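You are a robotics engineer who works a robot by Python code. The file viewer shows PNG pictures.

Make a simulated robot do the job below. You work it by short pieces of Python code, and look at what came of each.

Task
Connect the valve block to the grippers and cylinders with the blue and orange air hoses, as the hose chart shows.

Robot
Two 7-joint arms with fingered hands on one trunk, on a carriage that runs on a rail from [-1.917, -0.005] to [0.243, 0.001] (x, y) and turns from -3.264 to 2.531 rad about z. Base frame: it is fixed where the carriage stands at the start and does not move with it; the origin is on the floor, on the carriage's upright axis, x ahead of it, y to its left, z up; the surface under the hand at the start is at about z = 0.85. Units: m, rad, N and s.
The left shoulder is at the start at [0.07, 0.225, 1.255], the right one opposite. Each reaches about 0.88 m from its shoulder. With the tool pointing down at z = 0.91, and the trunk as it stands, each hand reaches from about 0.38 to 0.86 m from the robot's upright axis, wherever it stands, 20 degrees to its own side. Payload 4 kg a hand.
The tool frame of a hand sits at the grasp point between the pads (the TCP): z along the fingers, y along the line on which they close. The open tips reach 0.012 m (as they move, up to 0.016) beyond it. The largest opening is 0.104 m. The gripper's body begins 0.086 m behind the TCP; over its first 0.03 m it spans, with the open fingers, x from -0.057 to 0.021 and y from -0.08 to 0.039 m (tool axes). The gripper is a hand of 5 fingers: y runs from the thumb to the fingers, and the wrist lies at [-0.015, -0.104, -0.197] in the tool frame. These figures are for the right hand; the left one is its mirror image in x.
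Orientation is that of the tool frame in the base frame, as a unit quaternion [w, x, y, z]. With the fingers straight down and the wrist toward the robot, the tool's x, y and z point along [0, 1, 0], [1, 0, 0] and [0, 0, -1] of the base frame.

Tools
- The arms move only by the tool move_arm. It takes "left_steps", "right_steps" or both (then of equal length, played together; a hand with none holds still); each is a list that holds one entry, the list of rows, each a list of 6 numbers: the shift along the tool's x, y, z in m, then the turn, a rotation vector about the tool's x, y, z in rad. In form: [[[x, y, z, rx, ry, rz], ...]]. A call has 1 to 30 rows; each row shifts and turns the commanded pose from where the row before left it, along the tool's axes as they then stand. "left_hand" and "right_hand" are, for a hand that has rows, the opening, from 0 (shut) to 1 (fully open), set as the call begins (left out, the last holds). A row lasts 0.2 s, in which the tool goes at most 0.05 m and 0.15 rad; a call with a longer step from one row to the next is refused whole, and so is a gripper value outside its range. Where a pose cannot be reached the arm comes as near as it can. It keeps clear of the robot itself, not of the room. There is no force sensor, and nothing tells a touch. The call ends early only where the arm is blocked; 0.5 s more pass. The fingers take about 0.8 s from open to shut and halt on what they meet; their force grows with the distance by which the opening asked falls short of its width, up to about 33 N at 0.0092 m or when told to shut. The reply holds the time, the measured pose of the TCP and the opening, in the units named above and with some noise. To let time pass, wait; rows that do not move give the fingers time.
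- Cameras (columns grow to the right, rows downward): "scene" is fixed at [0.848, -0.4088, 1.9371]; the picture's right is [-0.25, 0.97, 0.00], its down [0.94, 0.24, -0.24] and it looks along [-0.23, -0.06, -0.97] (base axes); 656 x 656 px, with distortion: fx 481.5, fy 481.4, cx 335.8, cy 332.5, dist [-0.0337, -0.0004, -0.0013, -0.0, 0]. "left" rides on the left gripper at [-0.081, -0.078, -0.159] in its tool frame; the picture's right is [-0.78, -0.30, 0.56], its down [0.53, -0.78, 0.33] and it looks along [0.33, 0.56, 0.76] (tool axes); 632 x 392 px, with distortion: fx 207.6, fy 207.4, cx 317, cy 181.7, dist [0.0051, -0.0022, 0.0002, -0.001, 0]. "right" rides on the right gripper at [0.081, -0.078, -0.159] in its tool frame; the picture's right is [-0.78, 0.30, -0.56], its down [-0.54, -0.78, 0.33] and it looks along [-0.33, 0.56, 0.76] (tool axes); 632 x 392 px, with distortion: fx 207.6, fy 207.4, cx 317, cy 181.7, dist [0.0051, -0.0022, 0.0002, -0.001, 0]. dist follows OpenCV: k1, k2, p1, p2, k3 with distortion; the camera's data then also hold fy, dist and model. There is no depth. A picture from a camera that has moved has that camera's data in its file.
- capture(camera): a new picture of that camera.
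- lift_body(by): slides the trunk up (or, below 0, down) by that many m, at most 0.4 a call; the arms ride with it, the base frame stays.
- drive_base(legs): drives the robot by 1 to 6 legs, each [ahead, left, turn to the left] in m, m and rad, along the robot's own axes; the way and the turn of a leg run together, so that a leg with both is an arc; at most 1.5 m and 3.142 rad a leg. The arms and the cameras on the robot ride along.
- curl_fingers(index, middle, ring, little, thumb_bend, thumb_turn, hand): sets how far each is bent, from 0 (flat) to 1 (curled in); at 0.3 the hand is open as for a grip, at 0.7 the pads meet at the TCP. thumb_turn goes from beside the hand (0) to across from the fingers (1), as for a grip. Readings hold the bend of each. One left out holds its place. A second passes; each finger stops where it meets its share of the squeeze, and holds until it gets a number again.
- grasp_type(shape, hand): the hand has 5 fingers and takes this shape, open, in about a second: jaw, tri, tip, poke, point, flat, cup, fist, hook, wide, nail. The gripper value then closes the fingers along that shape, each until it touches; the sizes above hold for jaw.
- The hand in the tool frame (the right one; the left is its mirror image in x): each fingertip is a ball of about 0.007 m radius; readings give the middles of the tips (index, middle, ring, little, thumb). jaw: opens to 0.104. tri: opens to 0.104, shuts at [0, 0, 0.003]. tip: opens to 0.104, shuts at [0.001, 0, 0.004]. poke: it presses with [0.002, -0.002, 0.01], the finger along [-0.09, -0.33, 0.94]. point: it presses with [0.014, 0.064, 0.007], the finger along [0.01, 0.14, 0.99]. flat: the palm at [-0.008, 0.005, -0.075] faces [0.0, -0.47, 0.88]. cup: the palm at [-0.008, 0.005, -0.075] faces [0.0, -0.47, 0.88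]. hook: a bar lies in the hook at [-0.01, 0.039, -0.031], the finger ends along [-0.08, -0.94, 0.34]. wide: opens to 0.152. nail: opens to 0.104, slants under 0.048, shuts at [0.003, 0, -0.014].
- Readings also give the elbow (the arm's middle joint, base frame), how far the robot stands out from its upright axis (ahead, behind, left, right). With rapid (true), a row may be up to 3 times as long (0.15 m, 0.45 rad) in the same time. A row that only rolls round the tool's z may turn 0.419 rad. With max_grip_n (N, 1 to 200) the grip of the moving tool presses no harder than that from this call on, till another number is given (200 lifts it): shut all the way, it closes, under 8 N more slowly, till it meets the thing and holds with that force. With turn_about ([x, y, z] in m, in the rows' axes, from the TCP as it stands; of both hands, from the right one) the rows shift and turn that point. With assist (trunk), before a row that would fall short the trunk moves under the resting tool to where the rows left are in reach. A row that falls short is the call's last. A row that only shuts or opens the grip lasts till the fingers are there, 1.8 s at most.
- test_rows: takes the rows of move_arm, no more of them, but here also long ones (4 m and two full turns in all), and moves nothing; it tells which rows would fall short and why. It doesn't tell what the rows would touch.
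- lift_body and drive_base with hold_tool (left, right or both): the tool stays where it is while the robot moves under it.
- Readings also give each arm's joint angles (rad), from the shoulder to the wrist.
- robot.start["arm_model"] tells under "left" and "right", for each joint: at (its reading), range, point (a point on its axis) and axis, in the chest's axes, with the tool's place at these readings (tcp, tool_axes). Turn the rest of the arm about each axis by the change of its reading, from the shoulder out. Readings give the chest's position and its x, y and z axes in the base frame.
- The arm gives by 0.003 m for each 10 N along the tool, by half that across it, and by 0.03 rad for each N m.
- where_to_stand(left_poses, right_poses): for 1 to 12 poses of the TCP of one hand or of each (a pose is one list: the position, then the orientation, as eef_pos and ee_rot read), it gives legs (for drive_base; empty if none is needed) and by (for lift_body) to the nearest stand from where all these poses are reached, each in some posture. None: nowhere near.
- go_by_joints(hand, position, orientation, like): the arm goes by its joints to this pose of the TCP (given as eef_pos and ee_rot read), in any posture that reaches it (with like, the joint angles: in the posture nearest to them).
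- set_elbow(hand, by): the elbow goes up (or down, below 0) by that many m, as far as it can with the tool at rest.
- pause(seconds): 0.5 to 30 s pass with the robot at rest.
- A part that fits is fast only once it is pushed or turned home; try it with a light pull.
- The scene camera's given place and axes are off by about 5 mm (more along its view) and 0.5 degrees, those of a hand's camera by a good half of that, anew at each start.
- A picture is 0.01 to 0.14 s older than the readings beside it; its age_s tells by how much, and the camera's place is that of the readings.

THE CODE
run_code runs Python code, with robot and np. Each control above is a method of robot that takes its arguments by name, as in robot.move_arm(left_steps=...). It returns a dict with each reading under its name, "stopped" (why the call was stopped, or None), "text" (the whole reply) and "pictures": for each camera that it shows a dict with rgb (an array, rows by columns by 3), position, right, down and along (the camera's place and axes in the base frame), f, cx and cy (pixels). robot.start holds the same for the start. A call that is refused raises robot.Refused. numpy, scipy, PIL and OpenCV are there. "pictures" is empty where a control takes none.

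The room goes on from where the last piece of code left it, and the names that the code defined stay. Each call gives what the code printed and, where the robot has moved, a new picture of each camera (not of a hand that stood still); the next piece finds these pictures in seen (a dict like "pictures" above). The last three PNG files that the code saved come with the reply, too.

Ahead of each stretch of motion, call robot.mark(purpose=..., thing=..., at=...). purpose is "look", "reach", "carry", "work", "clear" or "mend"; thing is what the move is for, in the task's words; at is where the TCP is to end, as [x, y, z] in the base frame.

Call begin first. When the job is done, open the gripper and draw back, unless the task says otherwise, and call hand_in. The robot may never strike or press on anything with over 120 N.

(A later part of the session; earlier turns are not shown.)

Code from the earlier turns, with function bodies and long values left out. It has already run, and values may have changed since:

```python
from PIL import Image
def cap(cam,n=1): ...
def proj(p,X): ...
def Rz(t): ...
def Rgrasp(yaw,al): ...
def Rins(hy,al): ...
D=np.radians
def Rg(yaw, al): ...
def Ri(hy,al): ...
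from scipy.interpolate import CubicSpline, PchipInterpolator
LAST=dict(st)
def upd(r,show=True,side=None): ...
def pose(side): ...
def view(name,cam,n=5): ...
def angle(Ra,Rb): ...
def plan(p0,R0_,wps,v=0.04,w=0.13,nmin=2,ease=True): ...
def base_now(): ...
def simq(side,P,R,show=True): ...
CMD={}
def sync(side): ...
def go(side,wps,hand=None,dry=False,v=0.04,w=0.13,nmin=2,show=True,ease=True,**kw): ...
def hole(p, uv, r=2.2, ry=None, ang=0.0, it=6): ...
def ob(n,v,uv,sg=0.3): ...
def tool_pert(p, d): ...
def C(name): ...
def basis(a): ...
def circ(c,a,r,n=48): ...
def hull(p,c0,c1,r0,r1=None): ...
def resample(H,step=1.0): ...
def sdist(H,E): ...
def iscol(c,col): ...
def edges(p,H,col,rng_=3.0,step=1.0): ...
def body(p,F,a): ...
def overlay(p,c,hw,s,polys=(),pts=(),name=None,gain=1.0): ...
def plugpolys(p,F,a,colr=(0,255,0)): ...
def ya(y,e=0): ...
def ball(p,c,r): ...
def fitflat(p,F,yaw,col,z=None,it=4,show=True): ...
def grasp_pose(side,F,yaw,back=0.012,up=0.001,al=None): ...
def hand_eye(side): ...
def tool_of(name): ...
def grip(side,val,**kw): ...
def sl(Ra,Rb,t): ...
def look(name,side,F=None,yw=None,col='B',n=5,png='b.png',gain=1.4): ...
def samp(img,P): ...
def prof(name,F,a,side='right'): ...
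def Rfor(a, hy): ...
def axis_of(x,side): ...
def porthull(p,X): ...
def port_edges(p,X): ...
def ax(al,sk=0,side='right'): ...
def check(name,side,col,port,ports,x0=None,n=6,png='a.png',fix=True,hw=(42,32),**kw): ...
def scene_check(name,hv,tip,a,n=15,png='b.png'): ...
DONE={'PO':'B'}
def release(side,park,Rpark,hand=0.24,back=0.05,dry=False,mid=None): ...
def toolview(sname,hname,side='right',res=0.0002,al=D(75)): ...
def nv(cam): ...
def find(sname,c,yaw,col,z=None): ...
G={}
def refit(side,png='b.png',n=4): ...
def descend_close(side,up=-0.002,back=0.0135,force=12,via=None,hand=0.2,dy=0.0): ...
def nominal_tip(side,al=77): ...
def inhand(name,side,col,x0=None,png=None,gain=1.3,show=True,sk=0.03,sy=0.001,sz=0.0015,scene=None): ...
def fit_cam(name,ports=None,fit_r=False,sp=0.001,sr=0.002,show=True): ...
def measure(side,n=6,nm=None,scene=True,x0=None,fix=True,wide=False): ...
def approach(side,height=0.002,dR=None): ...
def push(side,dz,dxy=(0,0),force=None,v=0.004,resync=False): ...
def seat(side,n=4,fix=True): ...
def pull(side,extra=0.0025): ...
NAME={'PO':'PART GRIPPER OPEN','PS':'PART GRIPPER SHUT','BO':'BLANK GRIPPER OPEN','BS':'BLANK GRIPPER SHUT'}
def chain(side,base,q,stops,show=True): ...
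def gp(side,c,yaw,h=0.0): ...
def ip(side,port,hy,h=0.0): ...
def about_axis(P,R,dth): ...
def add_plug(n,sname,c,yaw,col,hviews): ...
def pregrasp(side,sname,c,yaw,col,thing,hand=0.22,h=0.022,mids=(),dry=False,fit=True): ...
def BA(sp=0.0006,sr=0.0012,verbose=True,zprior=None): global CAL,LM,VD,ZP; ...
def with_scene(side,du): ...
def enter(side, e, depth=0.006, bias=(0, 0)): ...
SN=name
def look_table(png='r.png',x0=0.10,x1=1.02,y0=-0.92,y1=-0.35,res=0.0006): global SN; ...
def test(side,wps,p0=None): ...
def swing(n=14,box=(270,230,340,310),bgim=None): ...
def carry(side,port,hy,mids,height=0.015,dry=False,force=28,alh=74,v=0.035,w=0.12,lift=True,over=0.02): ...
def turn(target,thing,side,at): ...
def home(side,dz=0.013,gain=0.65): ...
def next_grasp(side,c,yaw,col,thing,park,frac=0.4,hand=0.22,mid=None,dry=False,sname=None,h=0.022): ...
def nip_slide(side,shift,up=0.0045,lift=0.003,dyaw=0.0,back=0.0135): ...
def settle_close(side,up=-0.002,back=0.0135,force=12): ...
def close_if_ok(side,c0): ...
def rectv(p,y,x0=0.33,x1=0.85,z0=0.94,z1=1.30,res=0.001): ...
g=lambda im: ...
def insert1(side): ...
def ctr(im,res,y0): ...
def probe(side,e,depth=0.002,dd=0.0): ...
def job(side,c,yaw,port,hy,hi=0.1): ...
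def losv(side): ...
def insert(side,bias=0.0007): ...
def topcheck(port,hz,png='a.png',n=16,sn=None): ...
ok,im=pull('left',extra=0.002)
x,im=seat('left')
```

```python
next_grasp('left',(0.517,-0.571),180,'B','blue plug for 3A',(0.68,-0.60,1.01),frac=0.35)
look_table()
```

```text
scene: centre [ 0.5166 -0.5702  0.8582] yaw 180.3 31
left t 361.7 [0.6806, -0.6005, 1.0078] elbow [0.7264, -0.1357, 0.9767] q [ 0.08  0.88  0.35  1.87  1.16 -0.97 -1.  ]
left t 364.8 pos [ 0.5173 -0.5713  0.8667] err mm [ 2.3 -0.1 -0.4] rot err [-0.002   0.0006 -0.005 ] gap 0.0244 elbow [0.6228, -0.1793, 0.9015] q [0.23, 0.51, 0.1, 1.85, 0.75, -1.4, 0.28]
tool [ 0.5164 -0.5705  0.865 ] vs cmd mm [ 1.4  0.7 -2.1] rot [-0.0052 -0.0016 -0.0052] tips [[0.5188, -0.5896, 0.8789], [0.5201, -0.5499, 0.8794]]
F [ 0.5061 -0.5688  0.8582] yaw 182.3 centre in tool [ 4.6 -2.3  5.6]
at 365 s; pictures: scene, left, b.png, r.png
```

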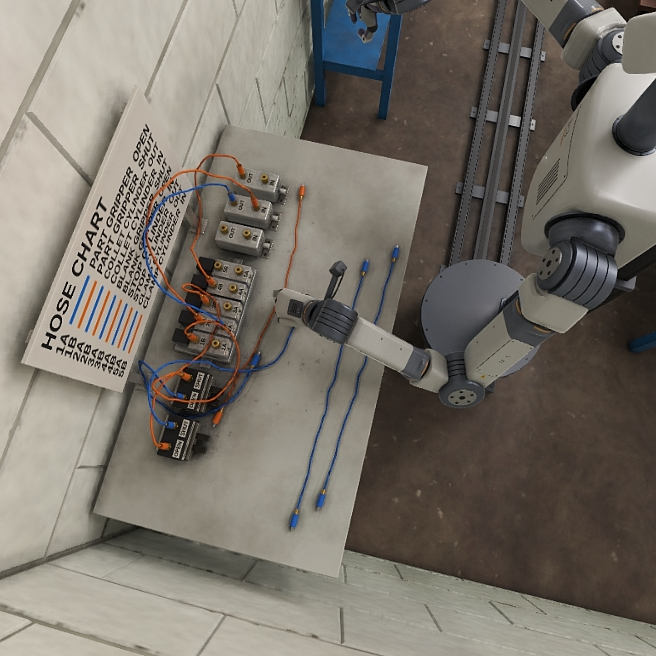

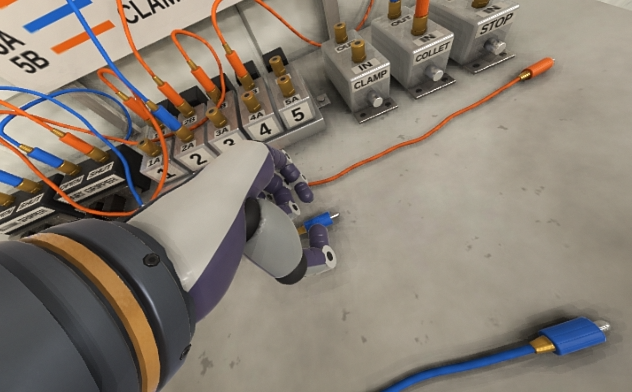

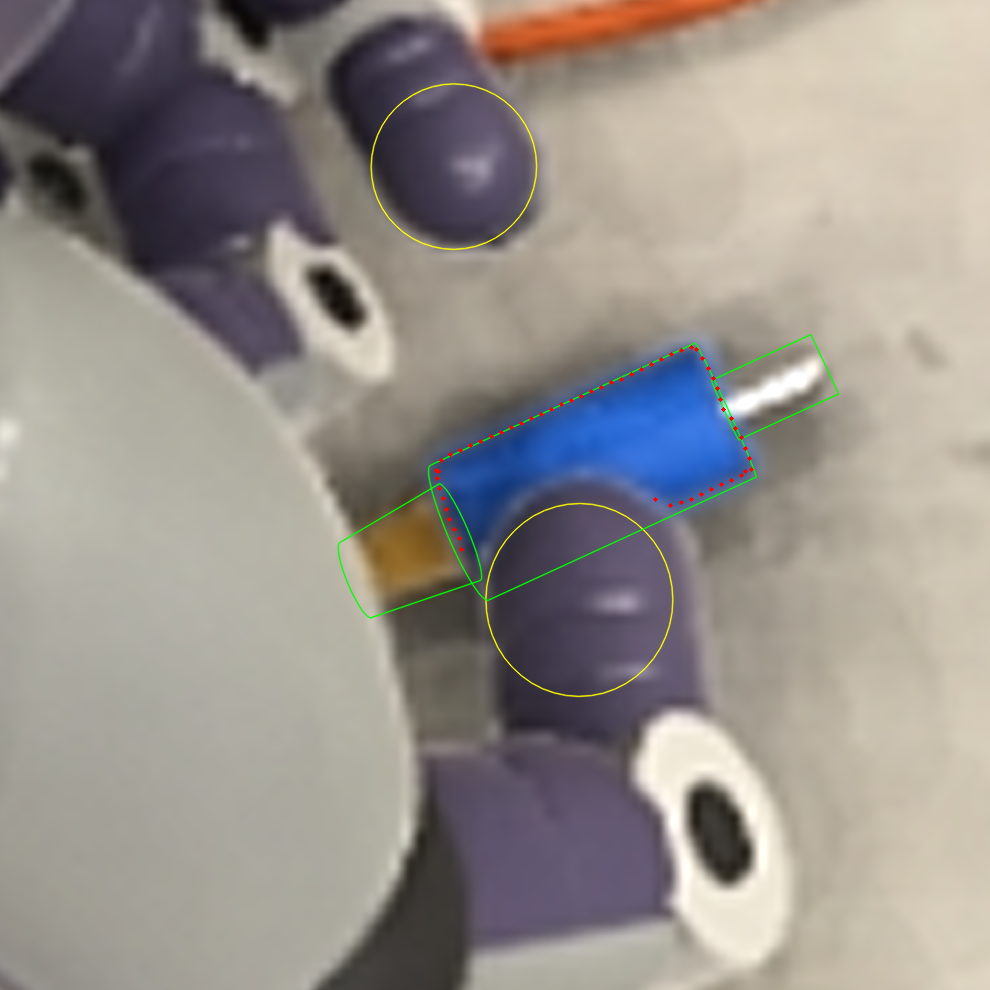

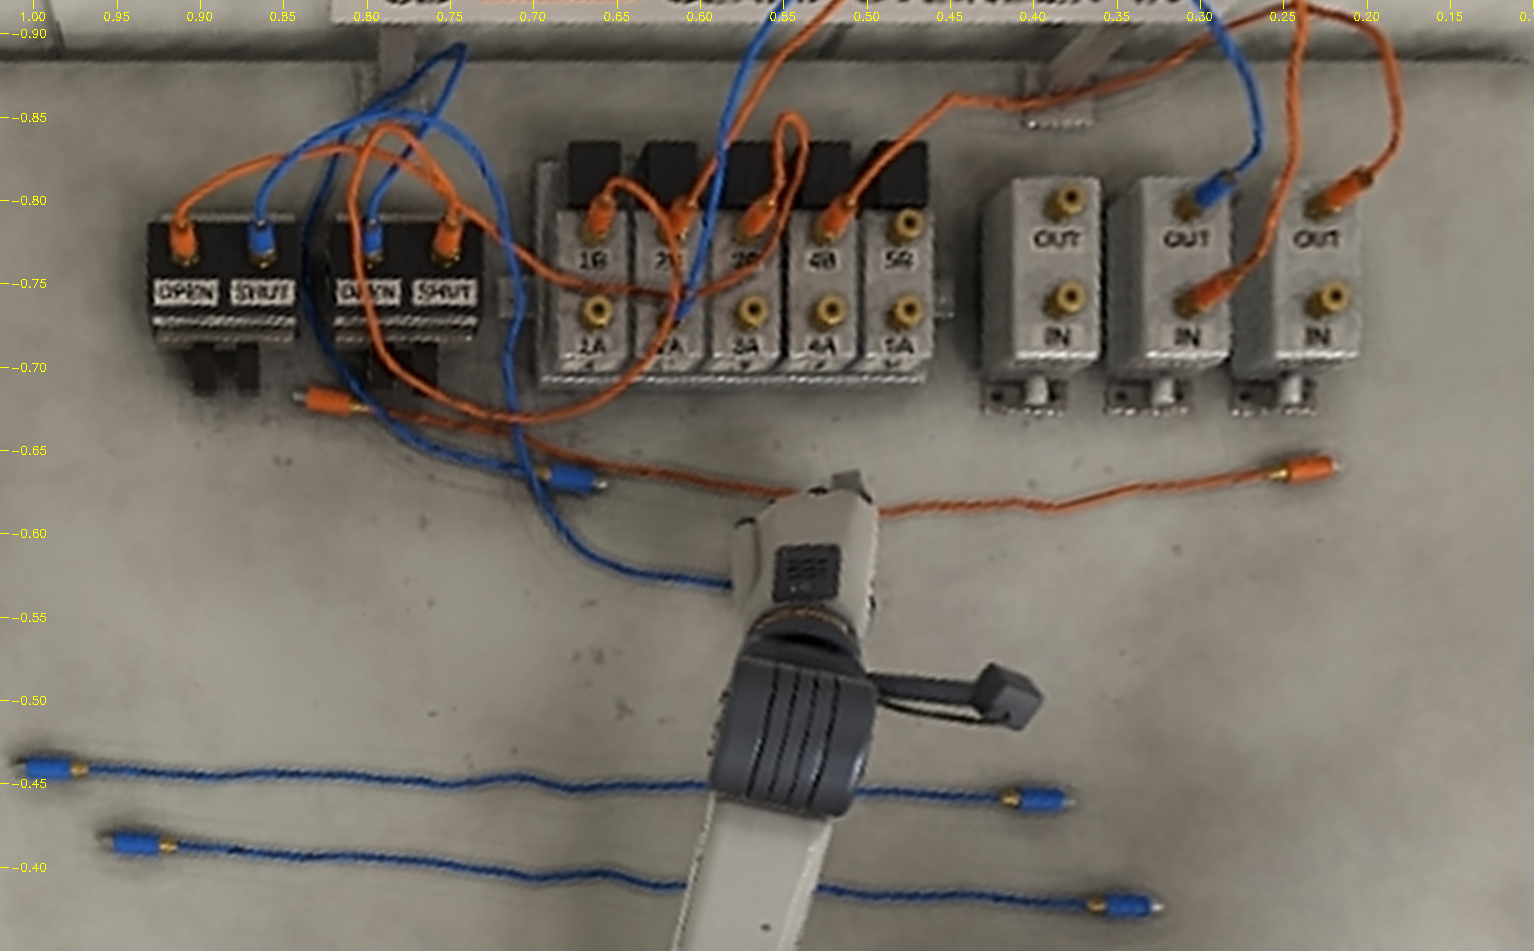

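```python
close_if_ok('left',(0.5166,-0.5702))
```

```text
left t 366.0 pos [ 0.5169 -0.5697  0.8441] err mm [-0.2 -0.4  2. ] rot err [ 0.003  -0.0013 -0.0008] gap 0.0204 elbow [0.6147, -0.1714, 0.8936] q [0.2, 0.47, 0.1, 1.83, 0.7, -1.36, 0.28]
t 366.9 gap 0.0105 tips [[-0.0042, 0.0105, -0.0132], [-0.0031, -0.0144, -0.0161]] pos [0.5182, -0.5703, 0.8421]
tool [ 0.5162 -0.5685  0.8416] vs cmd mm [-0.9  0.8 -0.6] rot [ 0.0058  0.0008 -0.0004] tips [[0.5172, -0.579, 0.8554], [0.5182, -0.5541, 0.8579]]
F [ 0.5049 -0.5656  0.8582] yaw 183.2 centre in tool [ -4.2  -3.6 -16.1]
at 367 s; pictures: scene, left, c.png, b.png
```

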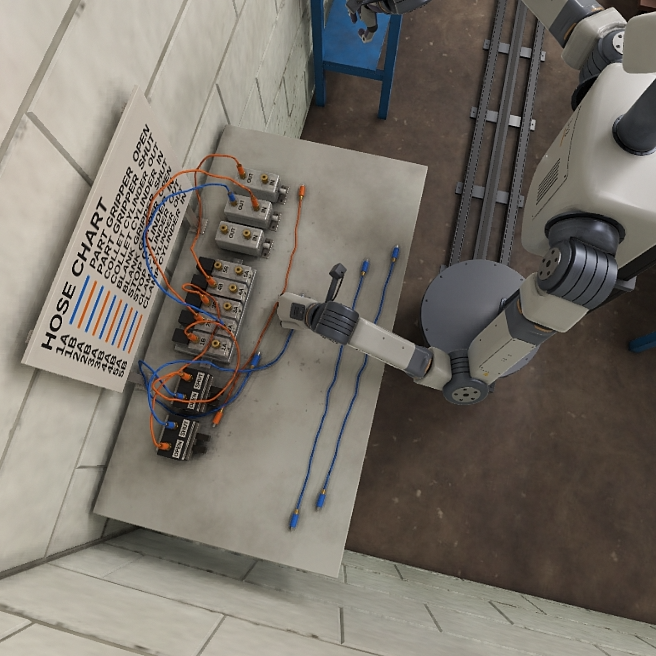

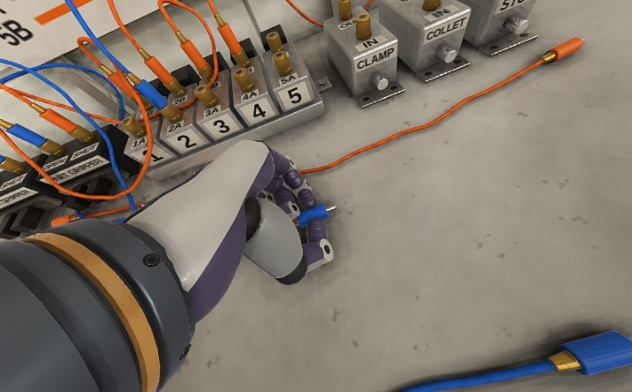

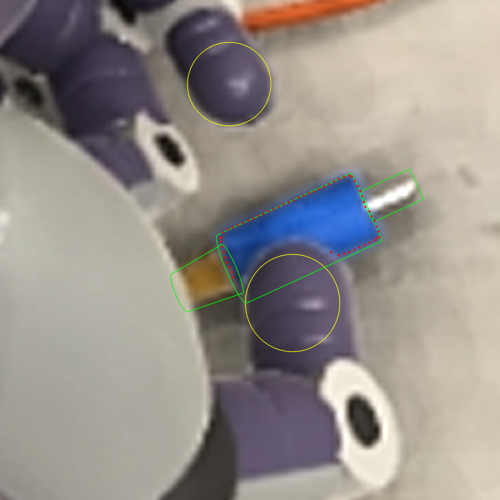

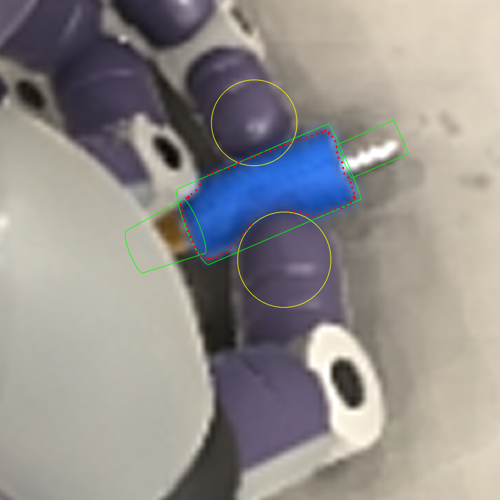

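```python
mids=[(0.545,-0.57,0.96,0.1),(0.59,-0.585,1.10,0.5),(0.60,-0.66,1.21,0.85),(0.585,-0.735,1.17,1.0),(0.586,-0.728,1.04,1.0)]
Pt=carry('left','3A',-75,mids,dry=True); print(Pt)
```

```text
sim q [ 0.52  0.96 -0.53  1.55  1.29 -0.29 -1.65] margin 0.45 err 0.0000 min elbow z 0.899
24 rows: every row is in reach
[ 0.58582382 -0.72921112  0.95791458]
at 367 s; pictures: scene
```

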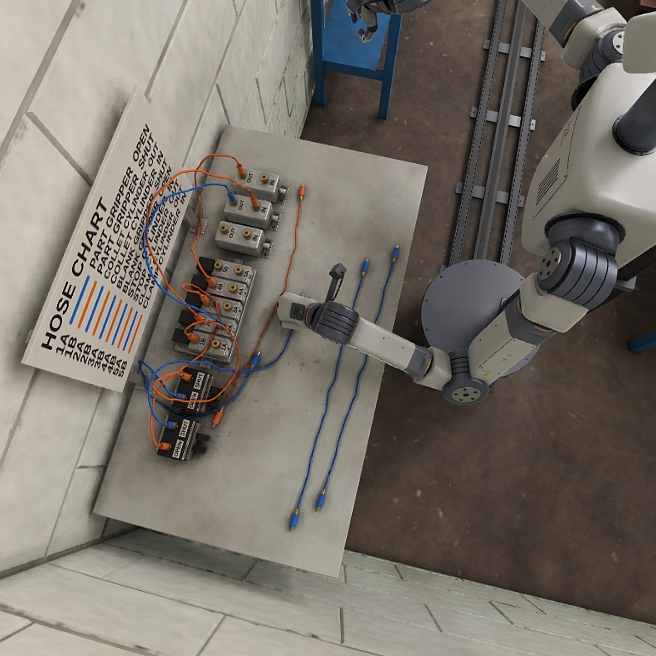

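```python
robot.mark(purpose='carry',thing='blue plug of the BLANK GRIPPER SHUT hose to 3A',at=Pt.round(3).tolist())
carry('left','3A',-75,mids)
e=measure('left',wide=True)
look_table()
```

```text
left t 372.6 pos [ 0.5858 -0.7305  0.9579] err mm [-0.  -1.3 -0. ] rot err [0.0025 0.0046 0.0031] gap 0.006 elbow [0.6812, -0.211, 0.9576] q [0.4, 0.74, -0.18, 1.55, 1.22, -0.53, -1.83]
L147 cam fix [-0.2  1.9 -3.2 -2.7  0.3  3. ] bias 0.21 {'c1o': (24, 0.23), 'c1i': (14, 0.57), '5B': (29, 0.18), '5A': (37, 0.38), '4B': (16, 0.27), '4A': (34, 0.32), '3B': (9, 0.08), '3A': (19, 0.54), '2A': (12, 0.22), '1A': (34, 0.35)}
L147 centre [ -3.1  -1.7 -12.6] alpha 74.2 skew 0.8 bias -0.34 tip [-24.5  -1.3  -6.5] tips [[-4.1, 9.1, -13.6], [-3.7, -13.3, -15.1]] axis [-0.019  0.001 -1.   ] cost 8
tool vs cmd [-1.8 -0.4  1.2] | tip - port [-2.2 -1.7 16.7] lateral -1.8 depth 2.1 gap 0.006
at 373 s; pictures: scene, left, a.png, r.png
```

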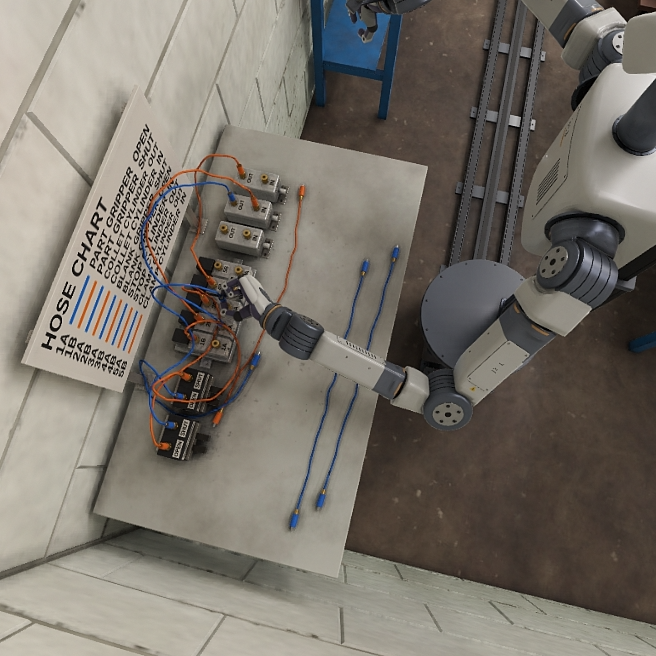

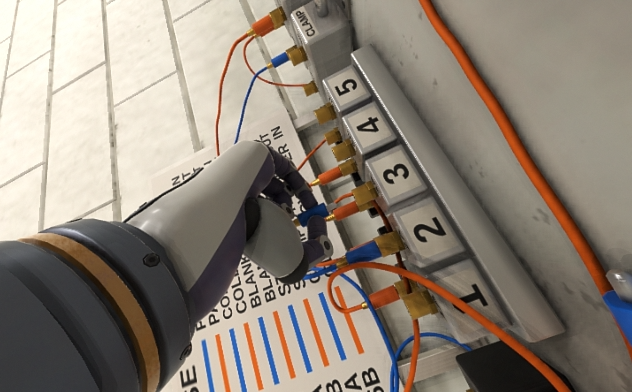

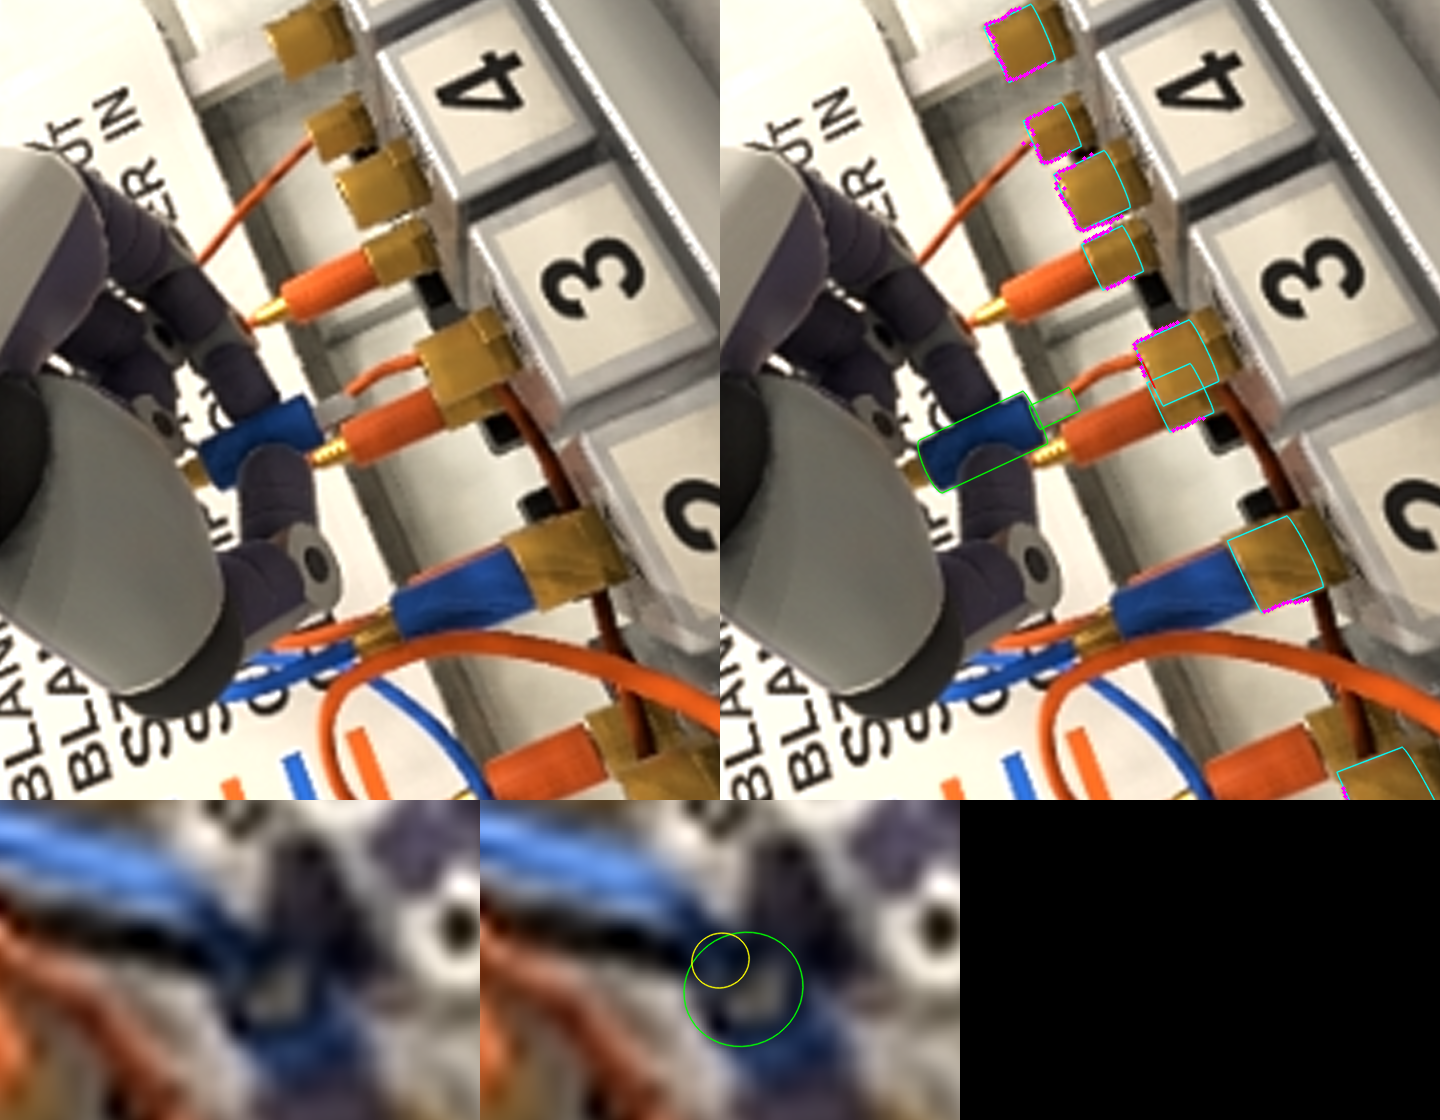

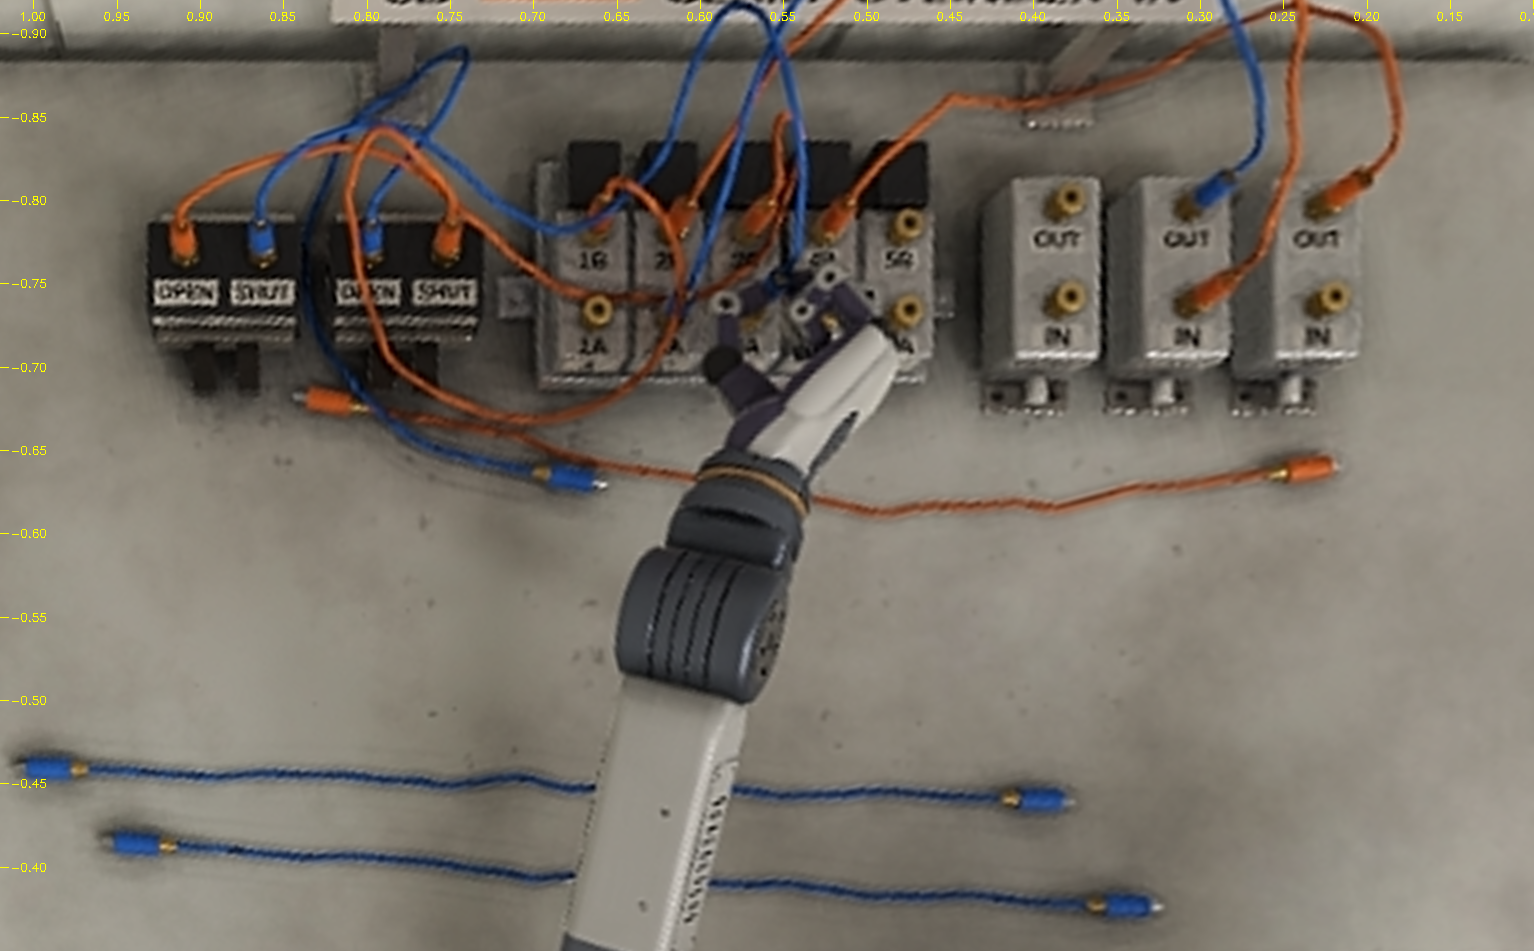

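```python
ok=insert('left'); print(ok)
```

```text
left t 373.7 pos [ 0.5888 -0.7267  0.9432] err mm [ 2.5  0.5 -2.2] rot err [0.0006 0.0002 0.0034] gap 0.006 elbow [0.6821, -0.205, 0.9556] q [0.38, 0.74, -0.18, 1.54, 1.26, -0.5, -1.88]
L148 cam fix [ 0.  -0.2 -2.8 -0.4 -0.7  2.7] bias 0.13 {'c1o': (24, 0.35), 'c1i': (22, 0.48), '5B': (29, 0.12), '5A': (35, 0.18), '4B': (16, 0.13), '4A': (37, 0.2), '3A': (25, 0.19), '2A': (13, 0.13), '1A': (36, 0.31)}
L148 centre [ -2.7  -1.2 -12.2] alpha 73.1 skew 0.2 bias -0.45 tip [-24.   -1.1  -5.7] tips [[-4.1, 9.1, -13.6], [-3.7, -13.3, -15.1]] axis [-0.002 -0.013 -1.   ] cost 10
tool vs cmd [ 0.5  0.8 -0.4] | tip - port [0.7 0.5 2.9] lateral 0.6 depth -0.7 gap 0.006
depth now -0.7, by first fit -1.6 -> -0.3
L149 cam fix [ 0.5 -0.3 -2.1 -2.  -0.6  3.5] bias 0.10 {'c1o': (21, 0.18), 'c1i': (24, 0.44), '5B': (29, 0.15), '5A': (34, 0.19), '4B': (15, 0.29), '4A': (37, 0.11), '3A': (28, 0.22), '2A': (14, 0.1), '1A': (37, 0.3)}
L149 centre [ -2.4  -1.4 -12.7] alpha 71.1 skew -0.2 bias -0.42 tip [-23.4  -1.5  -5.5] tips [[-4.1, 9.1, -13.6], [-3.8, -13.3, -15.8]] axis [ 0.014 -0.047 -0.999] cost 8
tool vs cmd [-0.5  0.5  2.4] | tip - port [ 0.   0.5 -1.3] lateral -0.1 depth -0.5 gap 0.0061
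L150 gap at port mm 0.3, side -0.0, lean -2.2 deg tool vs cmd [-0.2  0.2  8.1] gap 0.0053
L151 gap at port mm 0.4, side -0.0, lean 0.9 deg tool vs cmd [ 0.2 -0.3 -0.9] gap 0.0053
holds
True
at 377 s; pictures: scene, left, b.png, a.png
```

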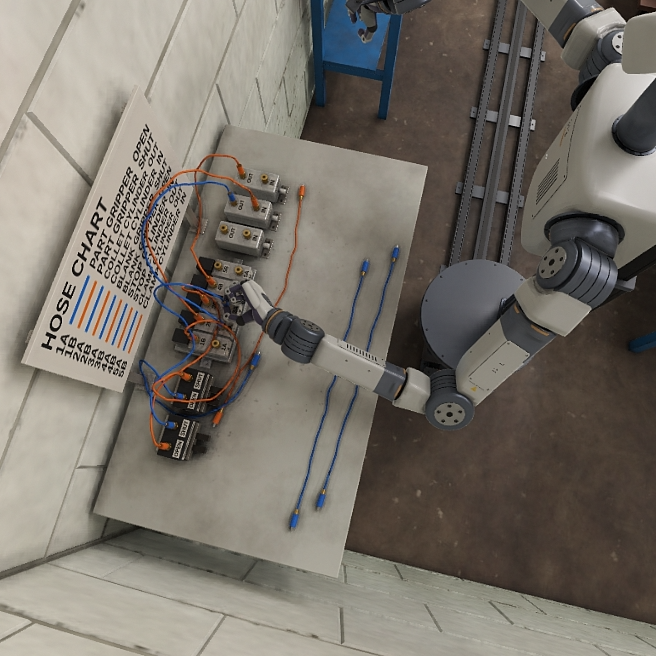

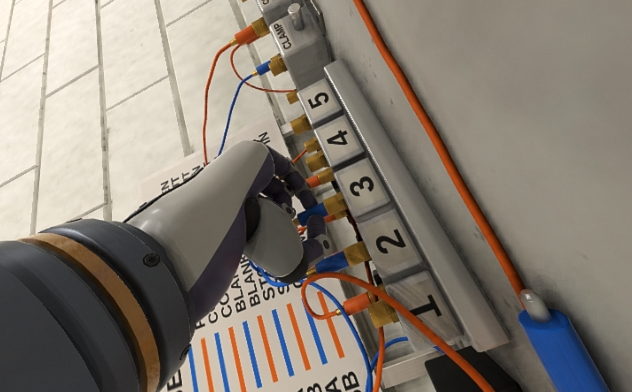

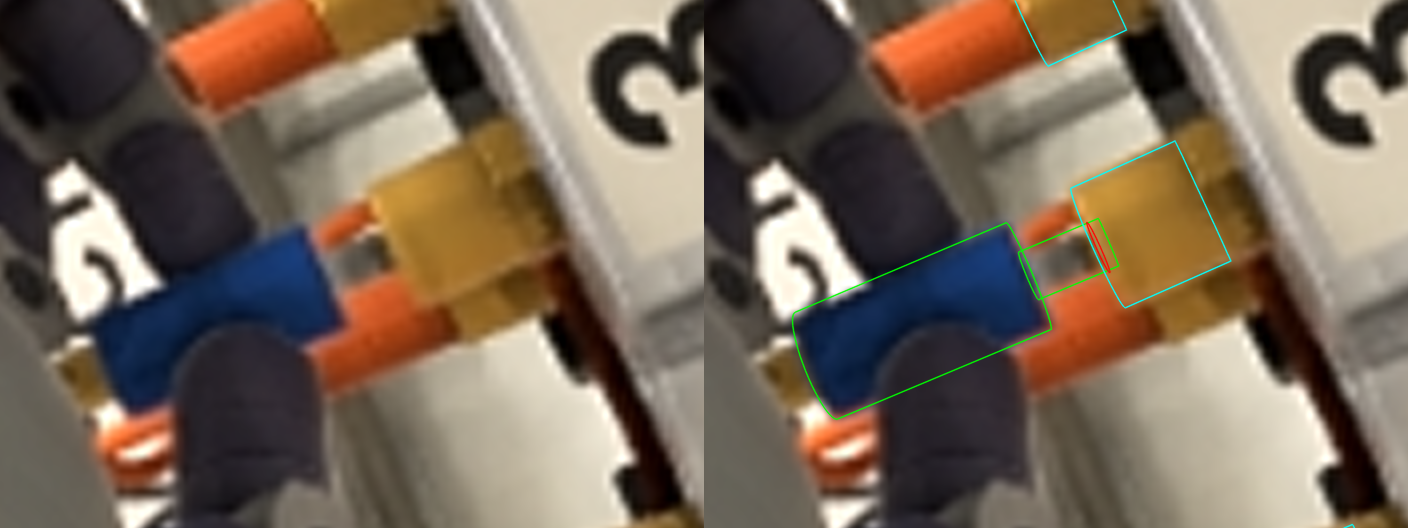

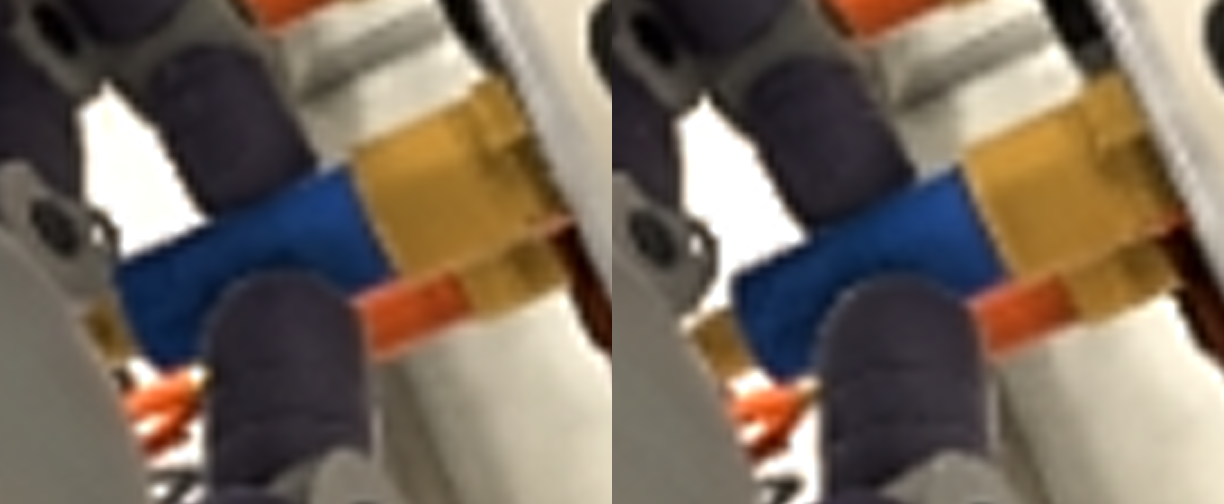

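```python
look_table(x0=0.55,x1=0.90,y0=-0.86,y1=-0.55,res=0.0003)
F,yw=find(SN,(0.675,-0.633),D(168),'B'); print(F,np.degrees(yw))
p=cap('left',5); Image.fromarray(np.clip(p['rgb'],0,255).astype(np.uint8)).resize((1264,784),Image.LANCZOS).save('a.png')
```

```text
scene: centre [ 0.6768 -0.6329  0.8582] yaw 169.3 34
[ 0.66425672 -0.63052162  0.85815453] 169.28507910506536
at 377 s; pictures: r.png, a.png
```

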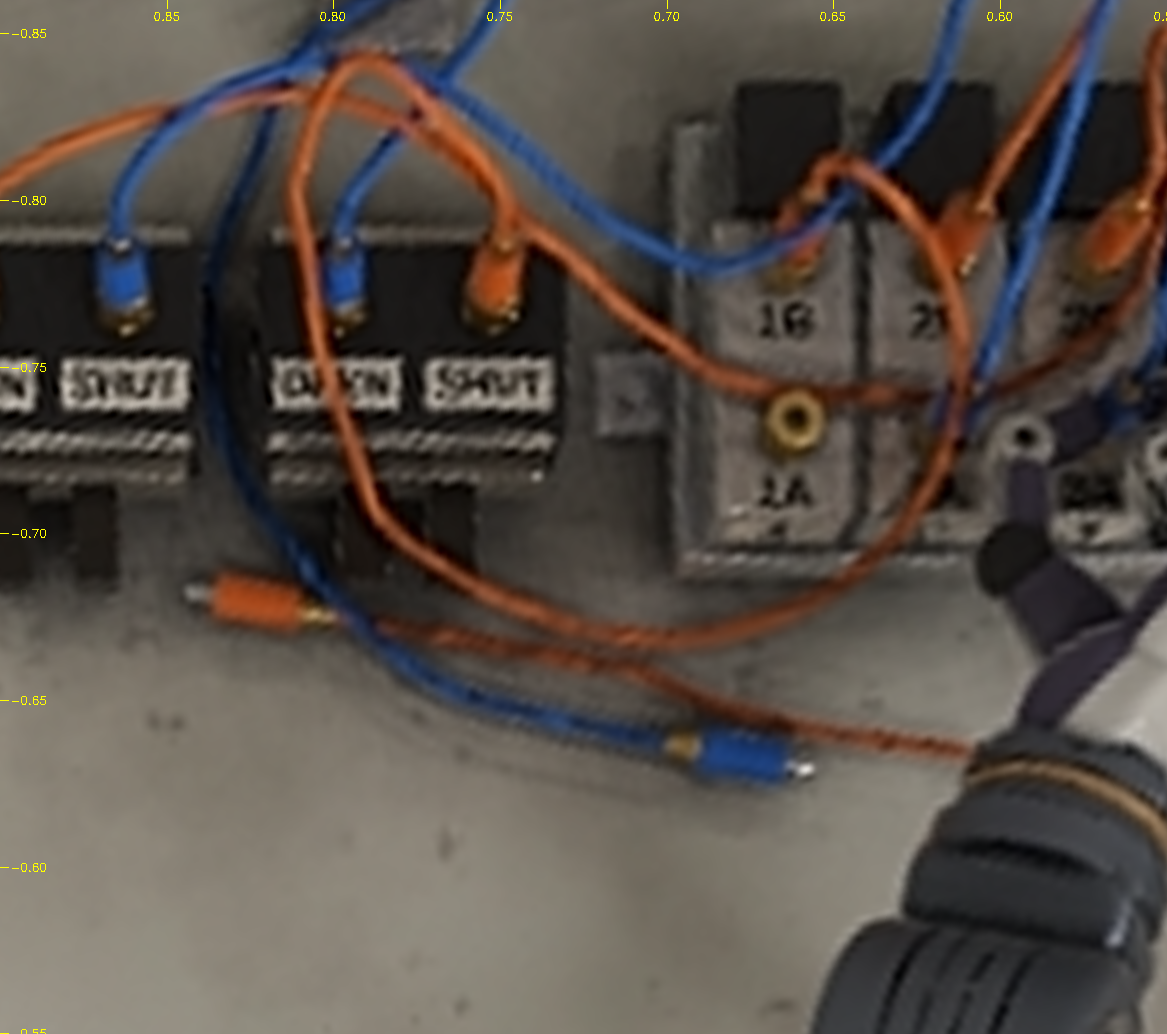

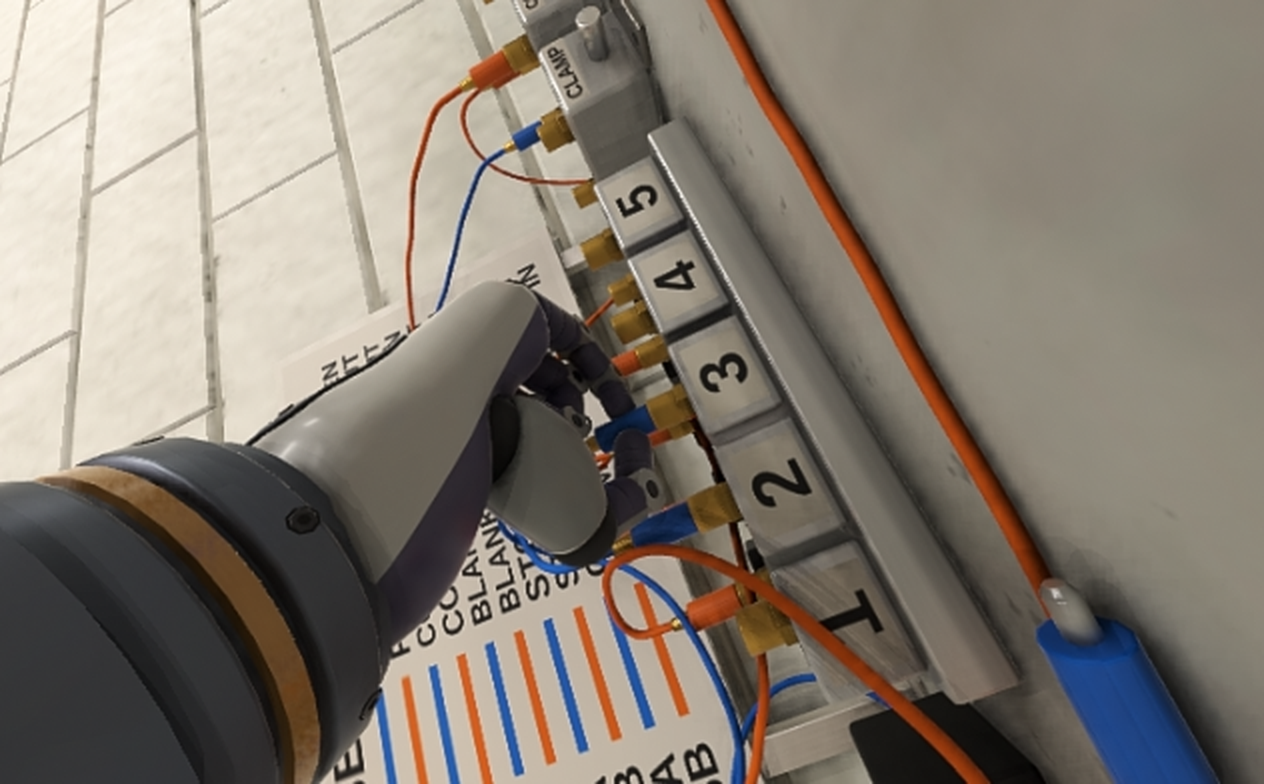

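```python
S=C(SN); H=C('L151')
def curve3d(S,ptsS,H,ptsH):
    # ptsS: apparent (x,y) on z=.856 ; ptsH: pixel polyline in hand picture
    ptsH=np.array(ptsH,float); t=np.r_[0,np.cumsum(np.linalg.norm(np.diff(ptsH,axis=0),axis=1))]; cs=CubicSpline(t,ptsH)(np.linspace(0,t[-1],400))
    for a in ptsS:
        X0=np.r_[a,0.856]; zs=np.linspace(0.853,1.15,300); Xs=S['position']+(X0-S['position'])*((zs-S['position'][2])/(0.856-S['position'][2]))[:,None]
        uv=proj(H,Xs); d=np.linalg.norm(uv[:,None]-cs[None],axis=2).min(1); 
        loc=[i for i in range(1,299) if d[i]<=d[i-1] and d[i]<=d[i+1] and d[i]<1.5]
        print(a,[Xs[i].round(3).tolist() for i in loc])
ptsS=[(0.645,-0.811),(0.62,-0.79),(0.611,-0.76),(0.614,-0.73),(0.625,-0.705),(0.645,-0.685),(0.67,-0.674),(0.70,-0.668),(0.73,-0.672),(0.76,-0.685)]
ptsH=np.array([(660,632),(620,622),(604,590),(620,558),(655,550),(700,562),(750,586),(850,658),(920,725),(975,783)])/2
curve3d(S,ptsS,H,ptsH)
```

```text
(0.645, -0.811) [[0.658, -0.783, 0.93], [0.667, -0.764, 0.979]]
(0.62, -0.79) [[0.639, -0.756, 0.949], [0.644, -0.746, 0.977]]
(0.611, -0.76) [[0.633, -0.726, 0.958]]
(0.614, -0.73) [[0.632, -0.704, 0.942], [0.635, -0.699, 0.957]]
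(0.625, -0.705) [[0.639, -0.686, 0.925], [0.644, -0.678, 0.952]]
(0.645, -0.685) [[0.654, -0.672, 0.905]]
(0.67, -0.674) [[0.675, -0.666, 0.89]]
(0.7, -0.668) []
(0.73, -0.672) []
(0.76, -0.685) []
at 377 s; pictures: none, as the robot has not moved
```

```python
next_grasp('left',(0.6768,-0.6329),169,'B','blue plug for 1A',(0.62,-0.60,1.0),frac=0.5,dry=True)
```

```text
scene: centre [ 0.6768 -0.6329  0.8582] yaw 169.7 34
sim q [ 0.54  0.83 -0.13  1.12  1.3  -1.2  -0.31] margin 0.53 err 0.0000 min elbow z 0.950
18 rows: every row is in reach
at 377 s; pictures: scene
```

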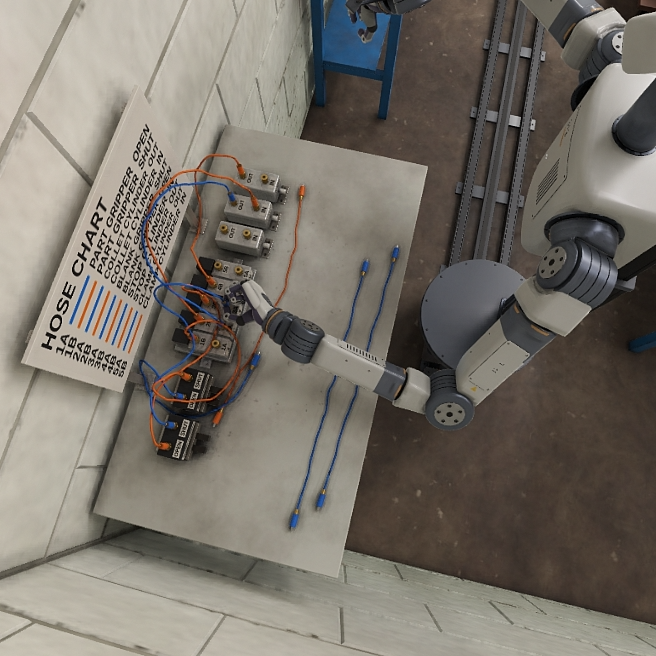

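```python
b=base_now(); print(b)
q=np.array(LAST['left_joint angles'])
Pg=gp('left',(0.6768,-0.595),169)
for hy in (-95,-100,-104):
    print(hy); I=ip('left','1A',hy,-0.01)
    chain('left',b,q,[('grasp',[(np.array([0.62,-0.6,1.0]),sl(CMD['left'][1],Pg[1],0.5)),Pg]),('ins',[(np.array([0.68,-0.6,1.05]),sl(Pg[1],I[1],0.5)),(np.array([0.67,-0.7,1.15]),I[1]),I])])
print([ (j['range']) for j in robot.start['arm_model']['left']['joints']] if 'joints' in robot.start['arm_model']['left'] else robot.start['arm_model']['left'])
I=ip('left','1A',-101,-0.01); test('left',[(CMD['left'][0]+[0,0.03,0.1],CMD['left'][1]),(I[0]+[0,0,0.1],I[1]),I])
```

```text
(0.2403, -0.0001, np.float64(-1.6303331745501501), 1.184)
-95
  grasp  [ 0.4  0.8  0.   1.3  1.3 -1.3 -0.3] margin 0.57 err 0.000 elbow [ 0.71 -0.2   0.98] min z 0.96 15
  ins    [ 0.6  0.7  0.1  1.   1.7 -1.2 -2.7] margin 0.29 err 0.000 elbow [ 0.66 -0.26  0.97] min z 0.97 29
-100
  grasp  [ 0.4  0.8  0.   1.3  1.3 -1.3 -0.3] margin 0.57 err 0.000 elbow [ 0.71 -0.2   0.98] min z 0.96 15
  ins    [ 0.7  0.7  0.1  0.9  1.8 -1.3 -2.8] margin 0.20 err 0.000 elbow [ 0.66 -0.27  0.99] min z 0.98 30
-104
  grasp  [ 0.4  0.8  0.   1.3  1.3 -1.3 -0.3] margin 0.57 err 0.000 elbow [ 0.71 -0.2   0.98] min z 0.96 15
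  ins    [ 0.7  0.7  0.1  0.7  1.8 -1.4 -2.9] margin 0.13 err 0.000 elbow [ 0.66 -0.29  1.  ] min z 0.98 30
{'at': [2.0005, 0.14312, -1.59122, 1.67761, -1.78896, 1.54322, -1.60186], 'range': [[-1.15192, 2.96706], [-0.40143, 2.56563], [-2.56563, 2.56563], [0.03491, 2.51327], [-2.86234, 2.86234], [-2.00713, 2.00713], [-3.00197, 3.00197]], 'point': [[0.07, 0.155, 0.0], [0.07, 0.225, 0.0], [0.1617, 0.2395, 0.0421], [0.3786, 0.2537, 0.141], [0.4011, 0.1521, 0.149], [0.4101, -0.0653, 0.1482], [0.4432, -0.0653, 0.1043]], 'axis': [[0.0, -1.0, 0.0], [-0.4167, 0.0, 0.9091], [-0.8998, -0.1427, -0.4124], [0.4139, 0.0203, -0.9101], [-0.0414, 0.9991, 0.0034], [0.7982, 0.0311, 0.6016], [-0.6019, 0.0, 0.7986]], 'slides': [False, False, False, False, False, False, False], 'tcp': [0.5146, -0.0803, -0.049], 'tool_axes': [[0.0, 1.0, 0.0], [1.0, 0.0, 0.0], [0.0, 0.0, -1.0]]}
11 rows: every row is in reach
at 377 s; pictures: scene
```

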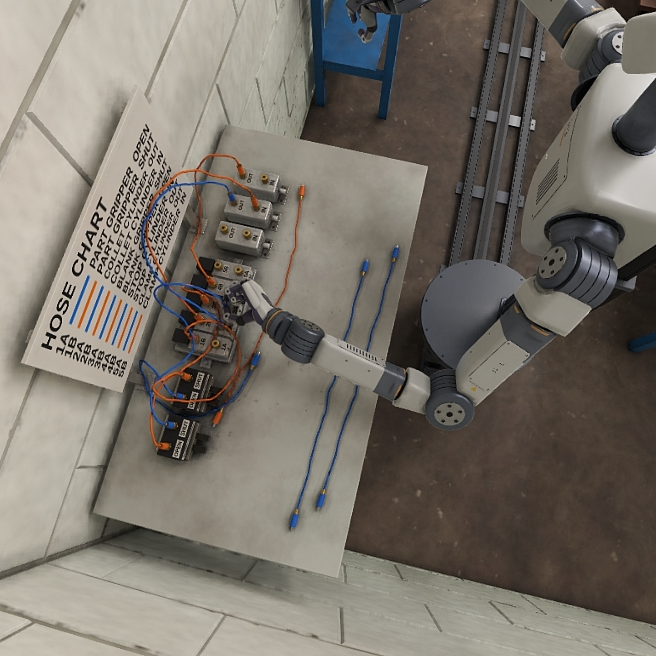

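```python
F,yw=find(SN,(0.6768,-0.6329),D(169),'B'); Pg,Rgp=grasp_pose('left',F,yw,back=0.0135); Rp=sl(CMD['left'][1],Rgp,0.5)
park=np.array([0.615,-0.60,1.0])
robot.mark(purpose='clear',thing='plug in 3A',at=park.tolist())
release('left',park,Rp,hand=0.2)
G.update(F=F,yaw=yw,col='B')
robot.mark(purpose='reach',thing='blue plug of the PART GRIPPER OPEN hose, for 1A',at=Pg.round(3).tolist())
go('left',[(Pg+[0,0.022,0.075],Rgp),(Pg+[0,0.012,0.04],Rgp),(Pg+[0,0.003,0.02],Rgp)],hand=0.2); refit('left')
```

```text
scene: centre [ 0.6768 -0.6329  0.8582] yaw 169.7 34
left t 380.7 [0.617, -0.6005, 0.9994] elbow [0.6851, -0.1916, 0.9538] q [ 0.31  0.74  0.22  1.92  0.94 -1.29 -0.65]
left t 383.2 pos [ 0.6767 -0.631   0.8649] err mm [ 1.7 -0.4 -0.2] rot err [ 0.0036 -0.0003  0.0037] gap 0.0214 elbow [0.662, -0.2533, 0.9695] q [0.56, 0.66, 0.18, 1.16, 1.02, -1.42, -0.35]
tool [ 0.6771 -0.6296  0.8646] vs cmd mm [ 2.2  0.9 -0.6] rot [ 0.0027 -0.0027  0.0065] tips [[0.6759, -0.6477, 0.8772], [0.6838, -0.6112, 0.8796]]
F [ 0.6655 -0.6332  0.8582] yaw 170.0 centre in tool [4.  5.5 5.4]
at 383 s; pictures: scene, left, b.png
```

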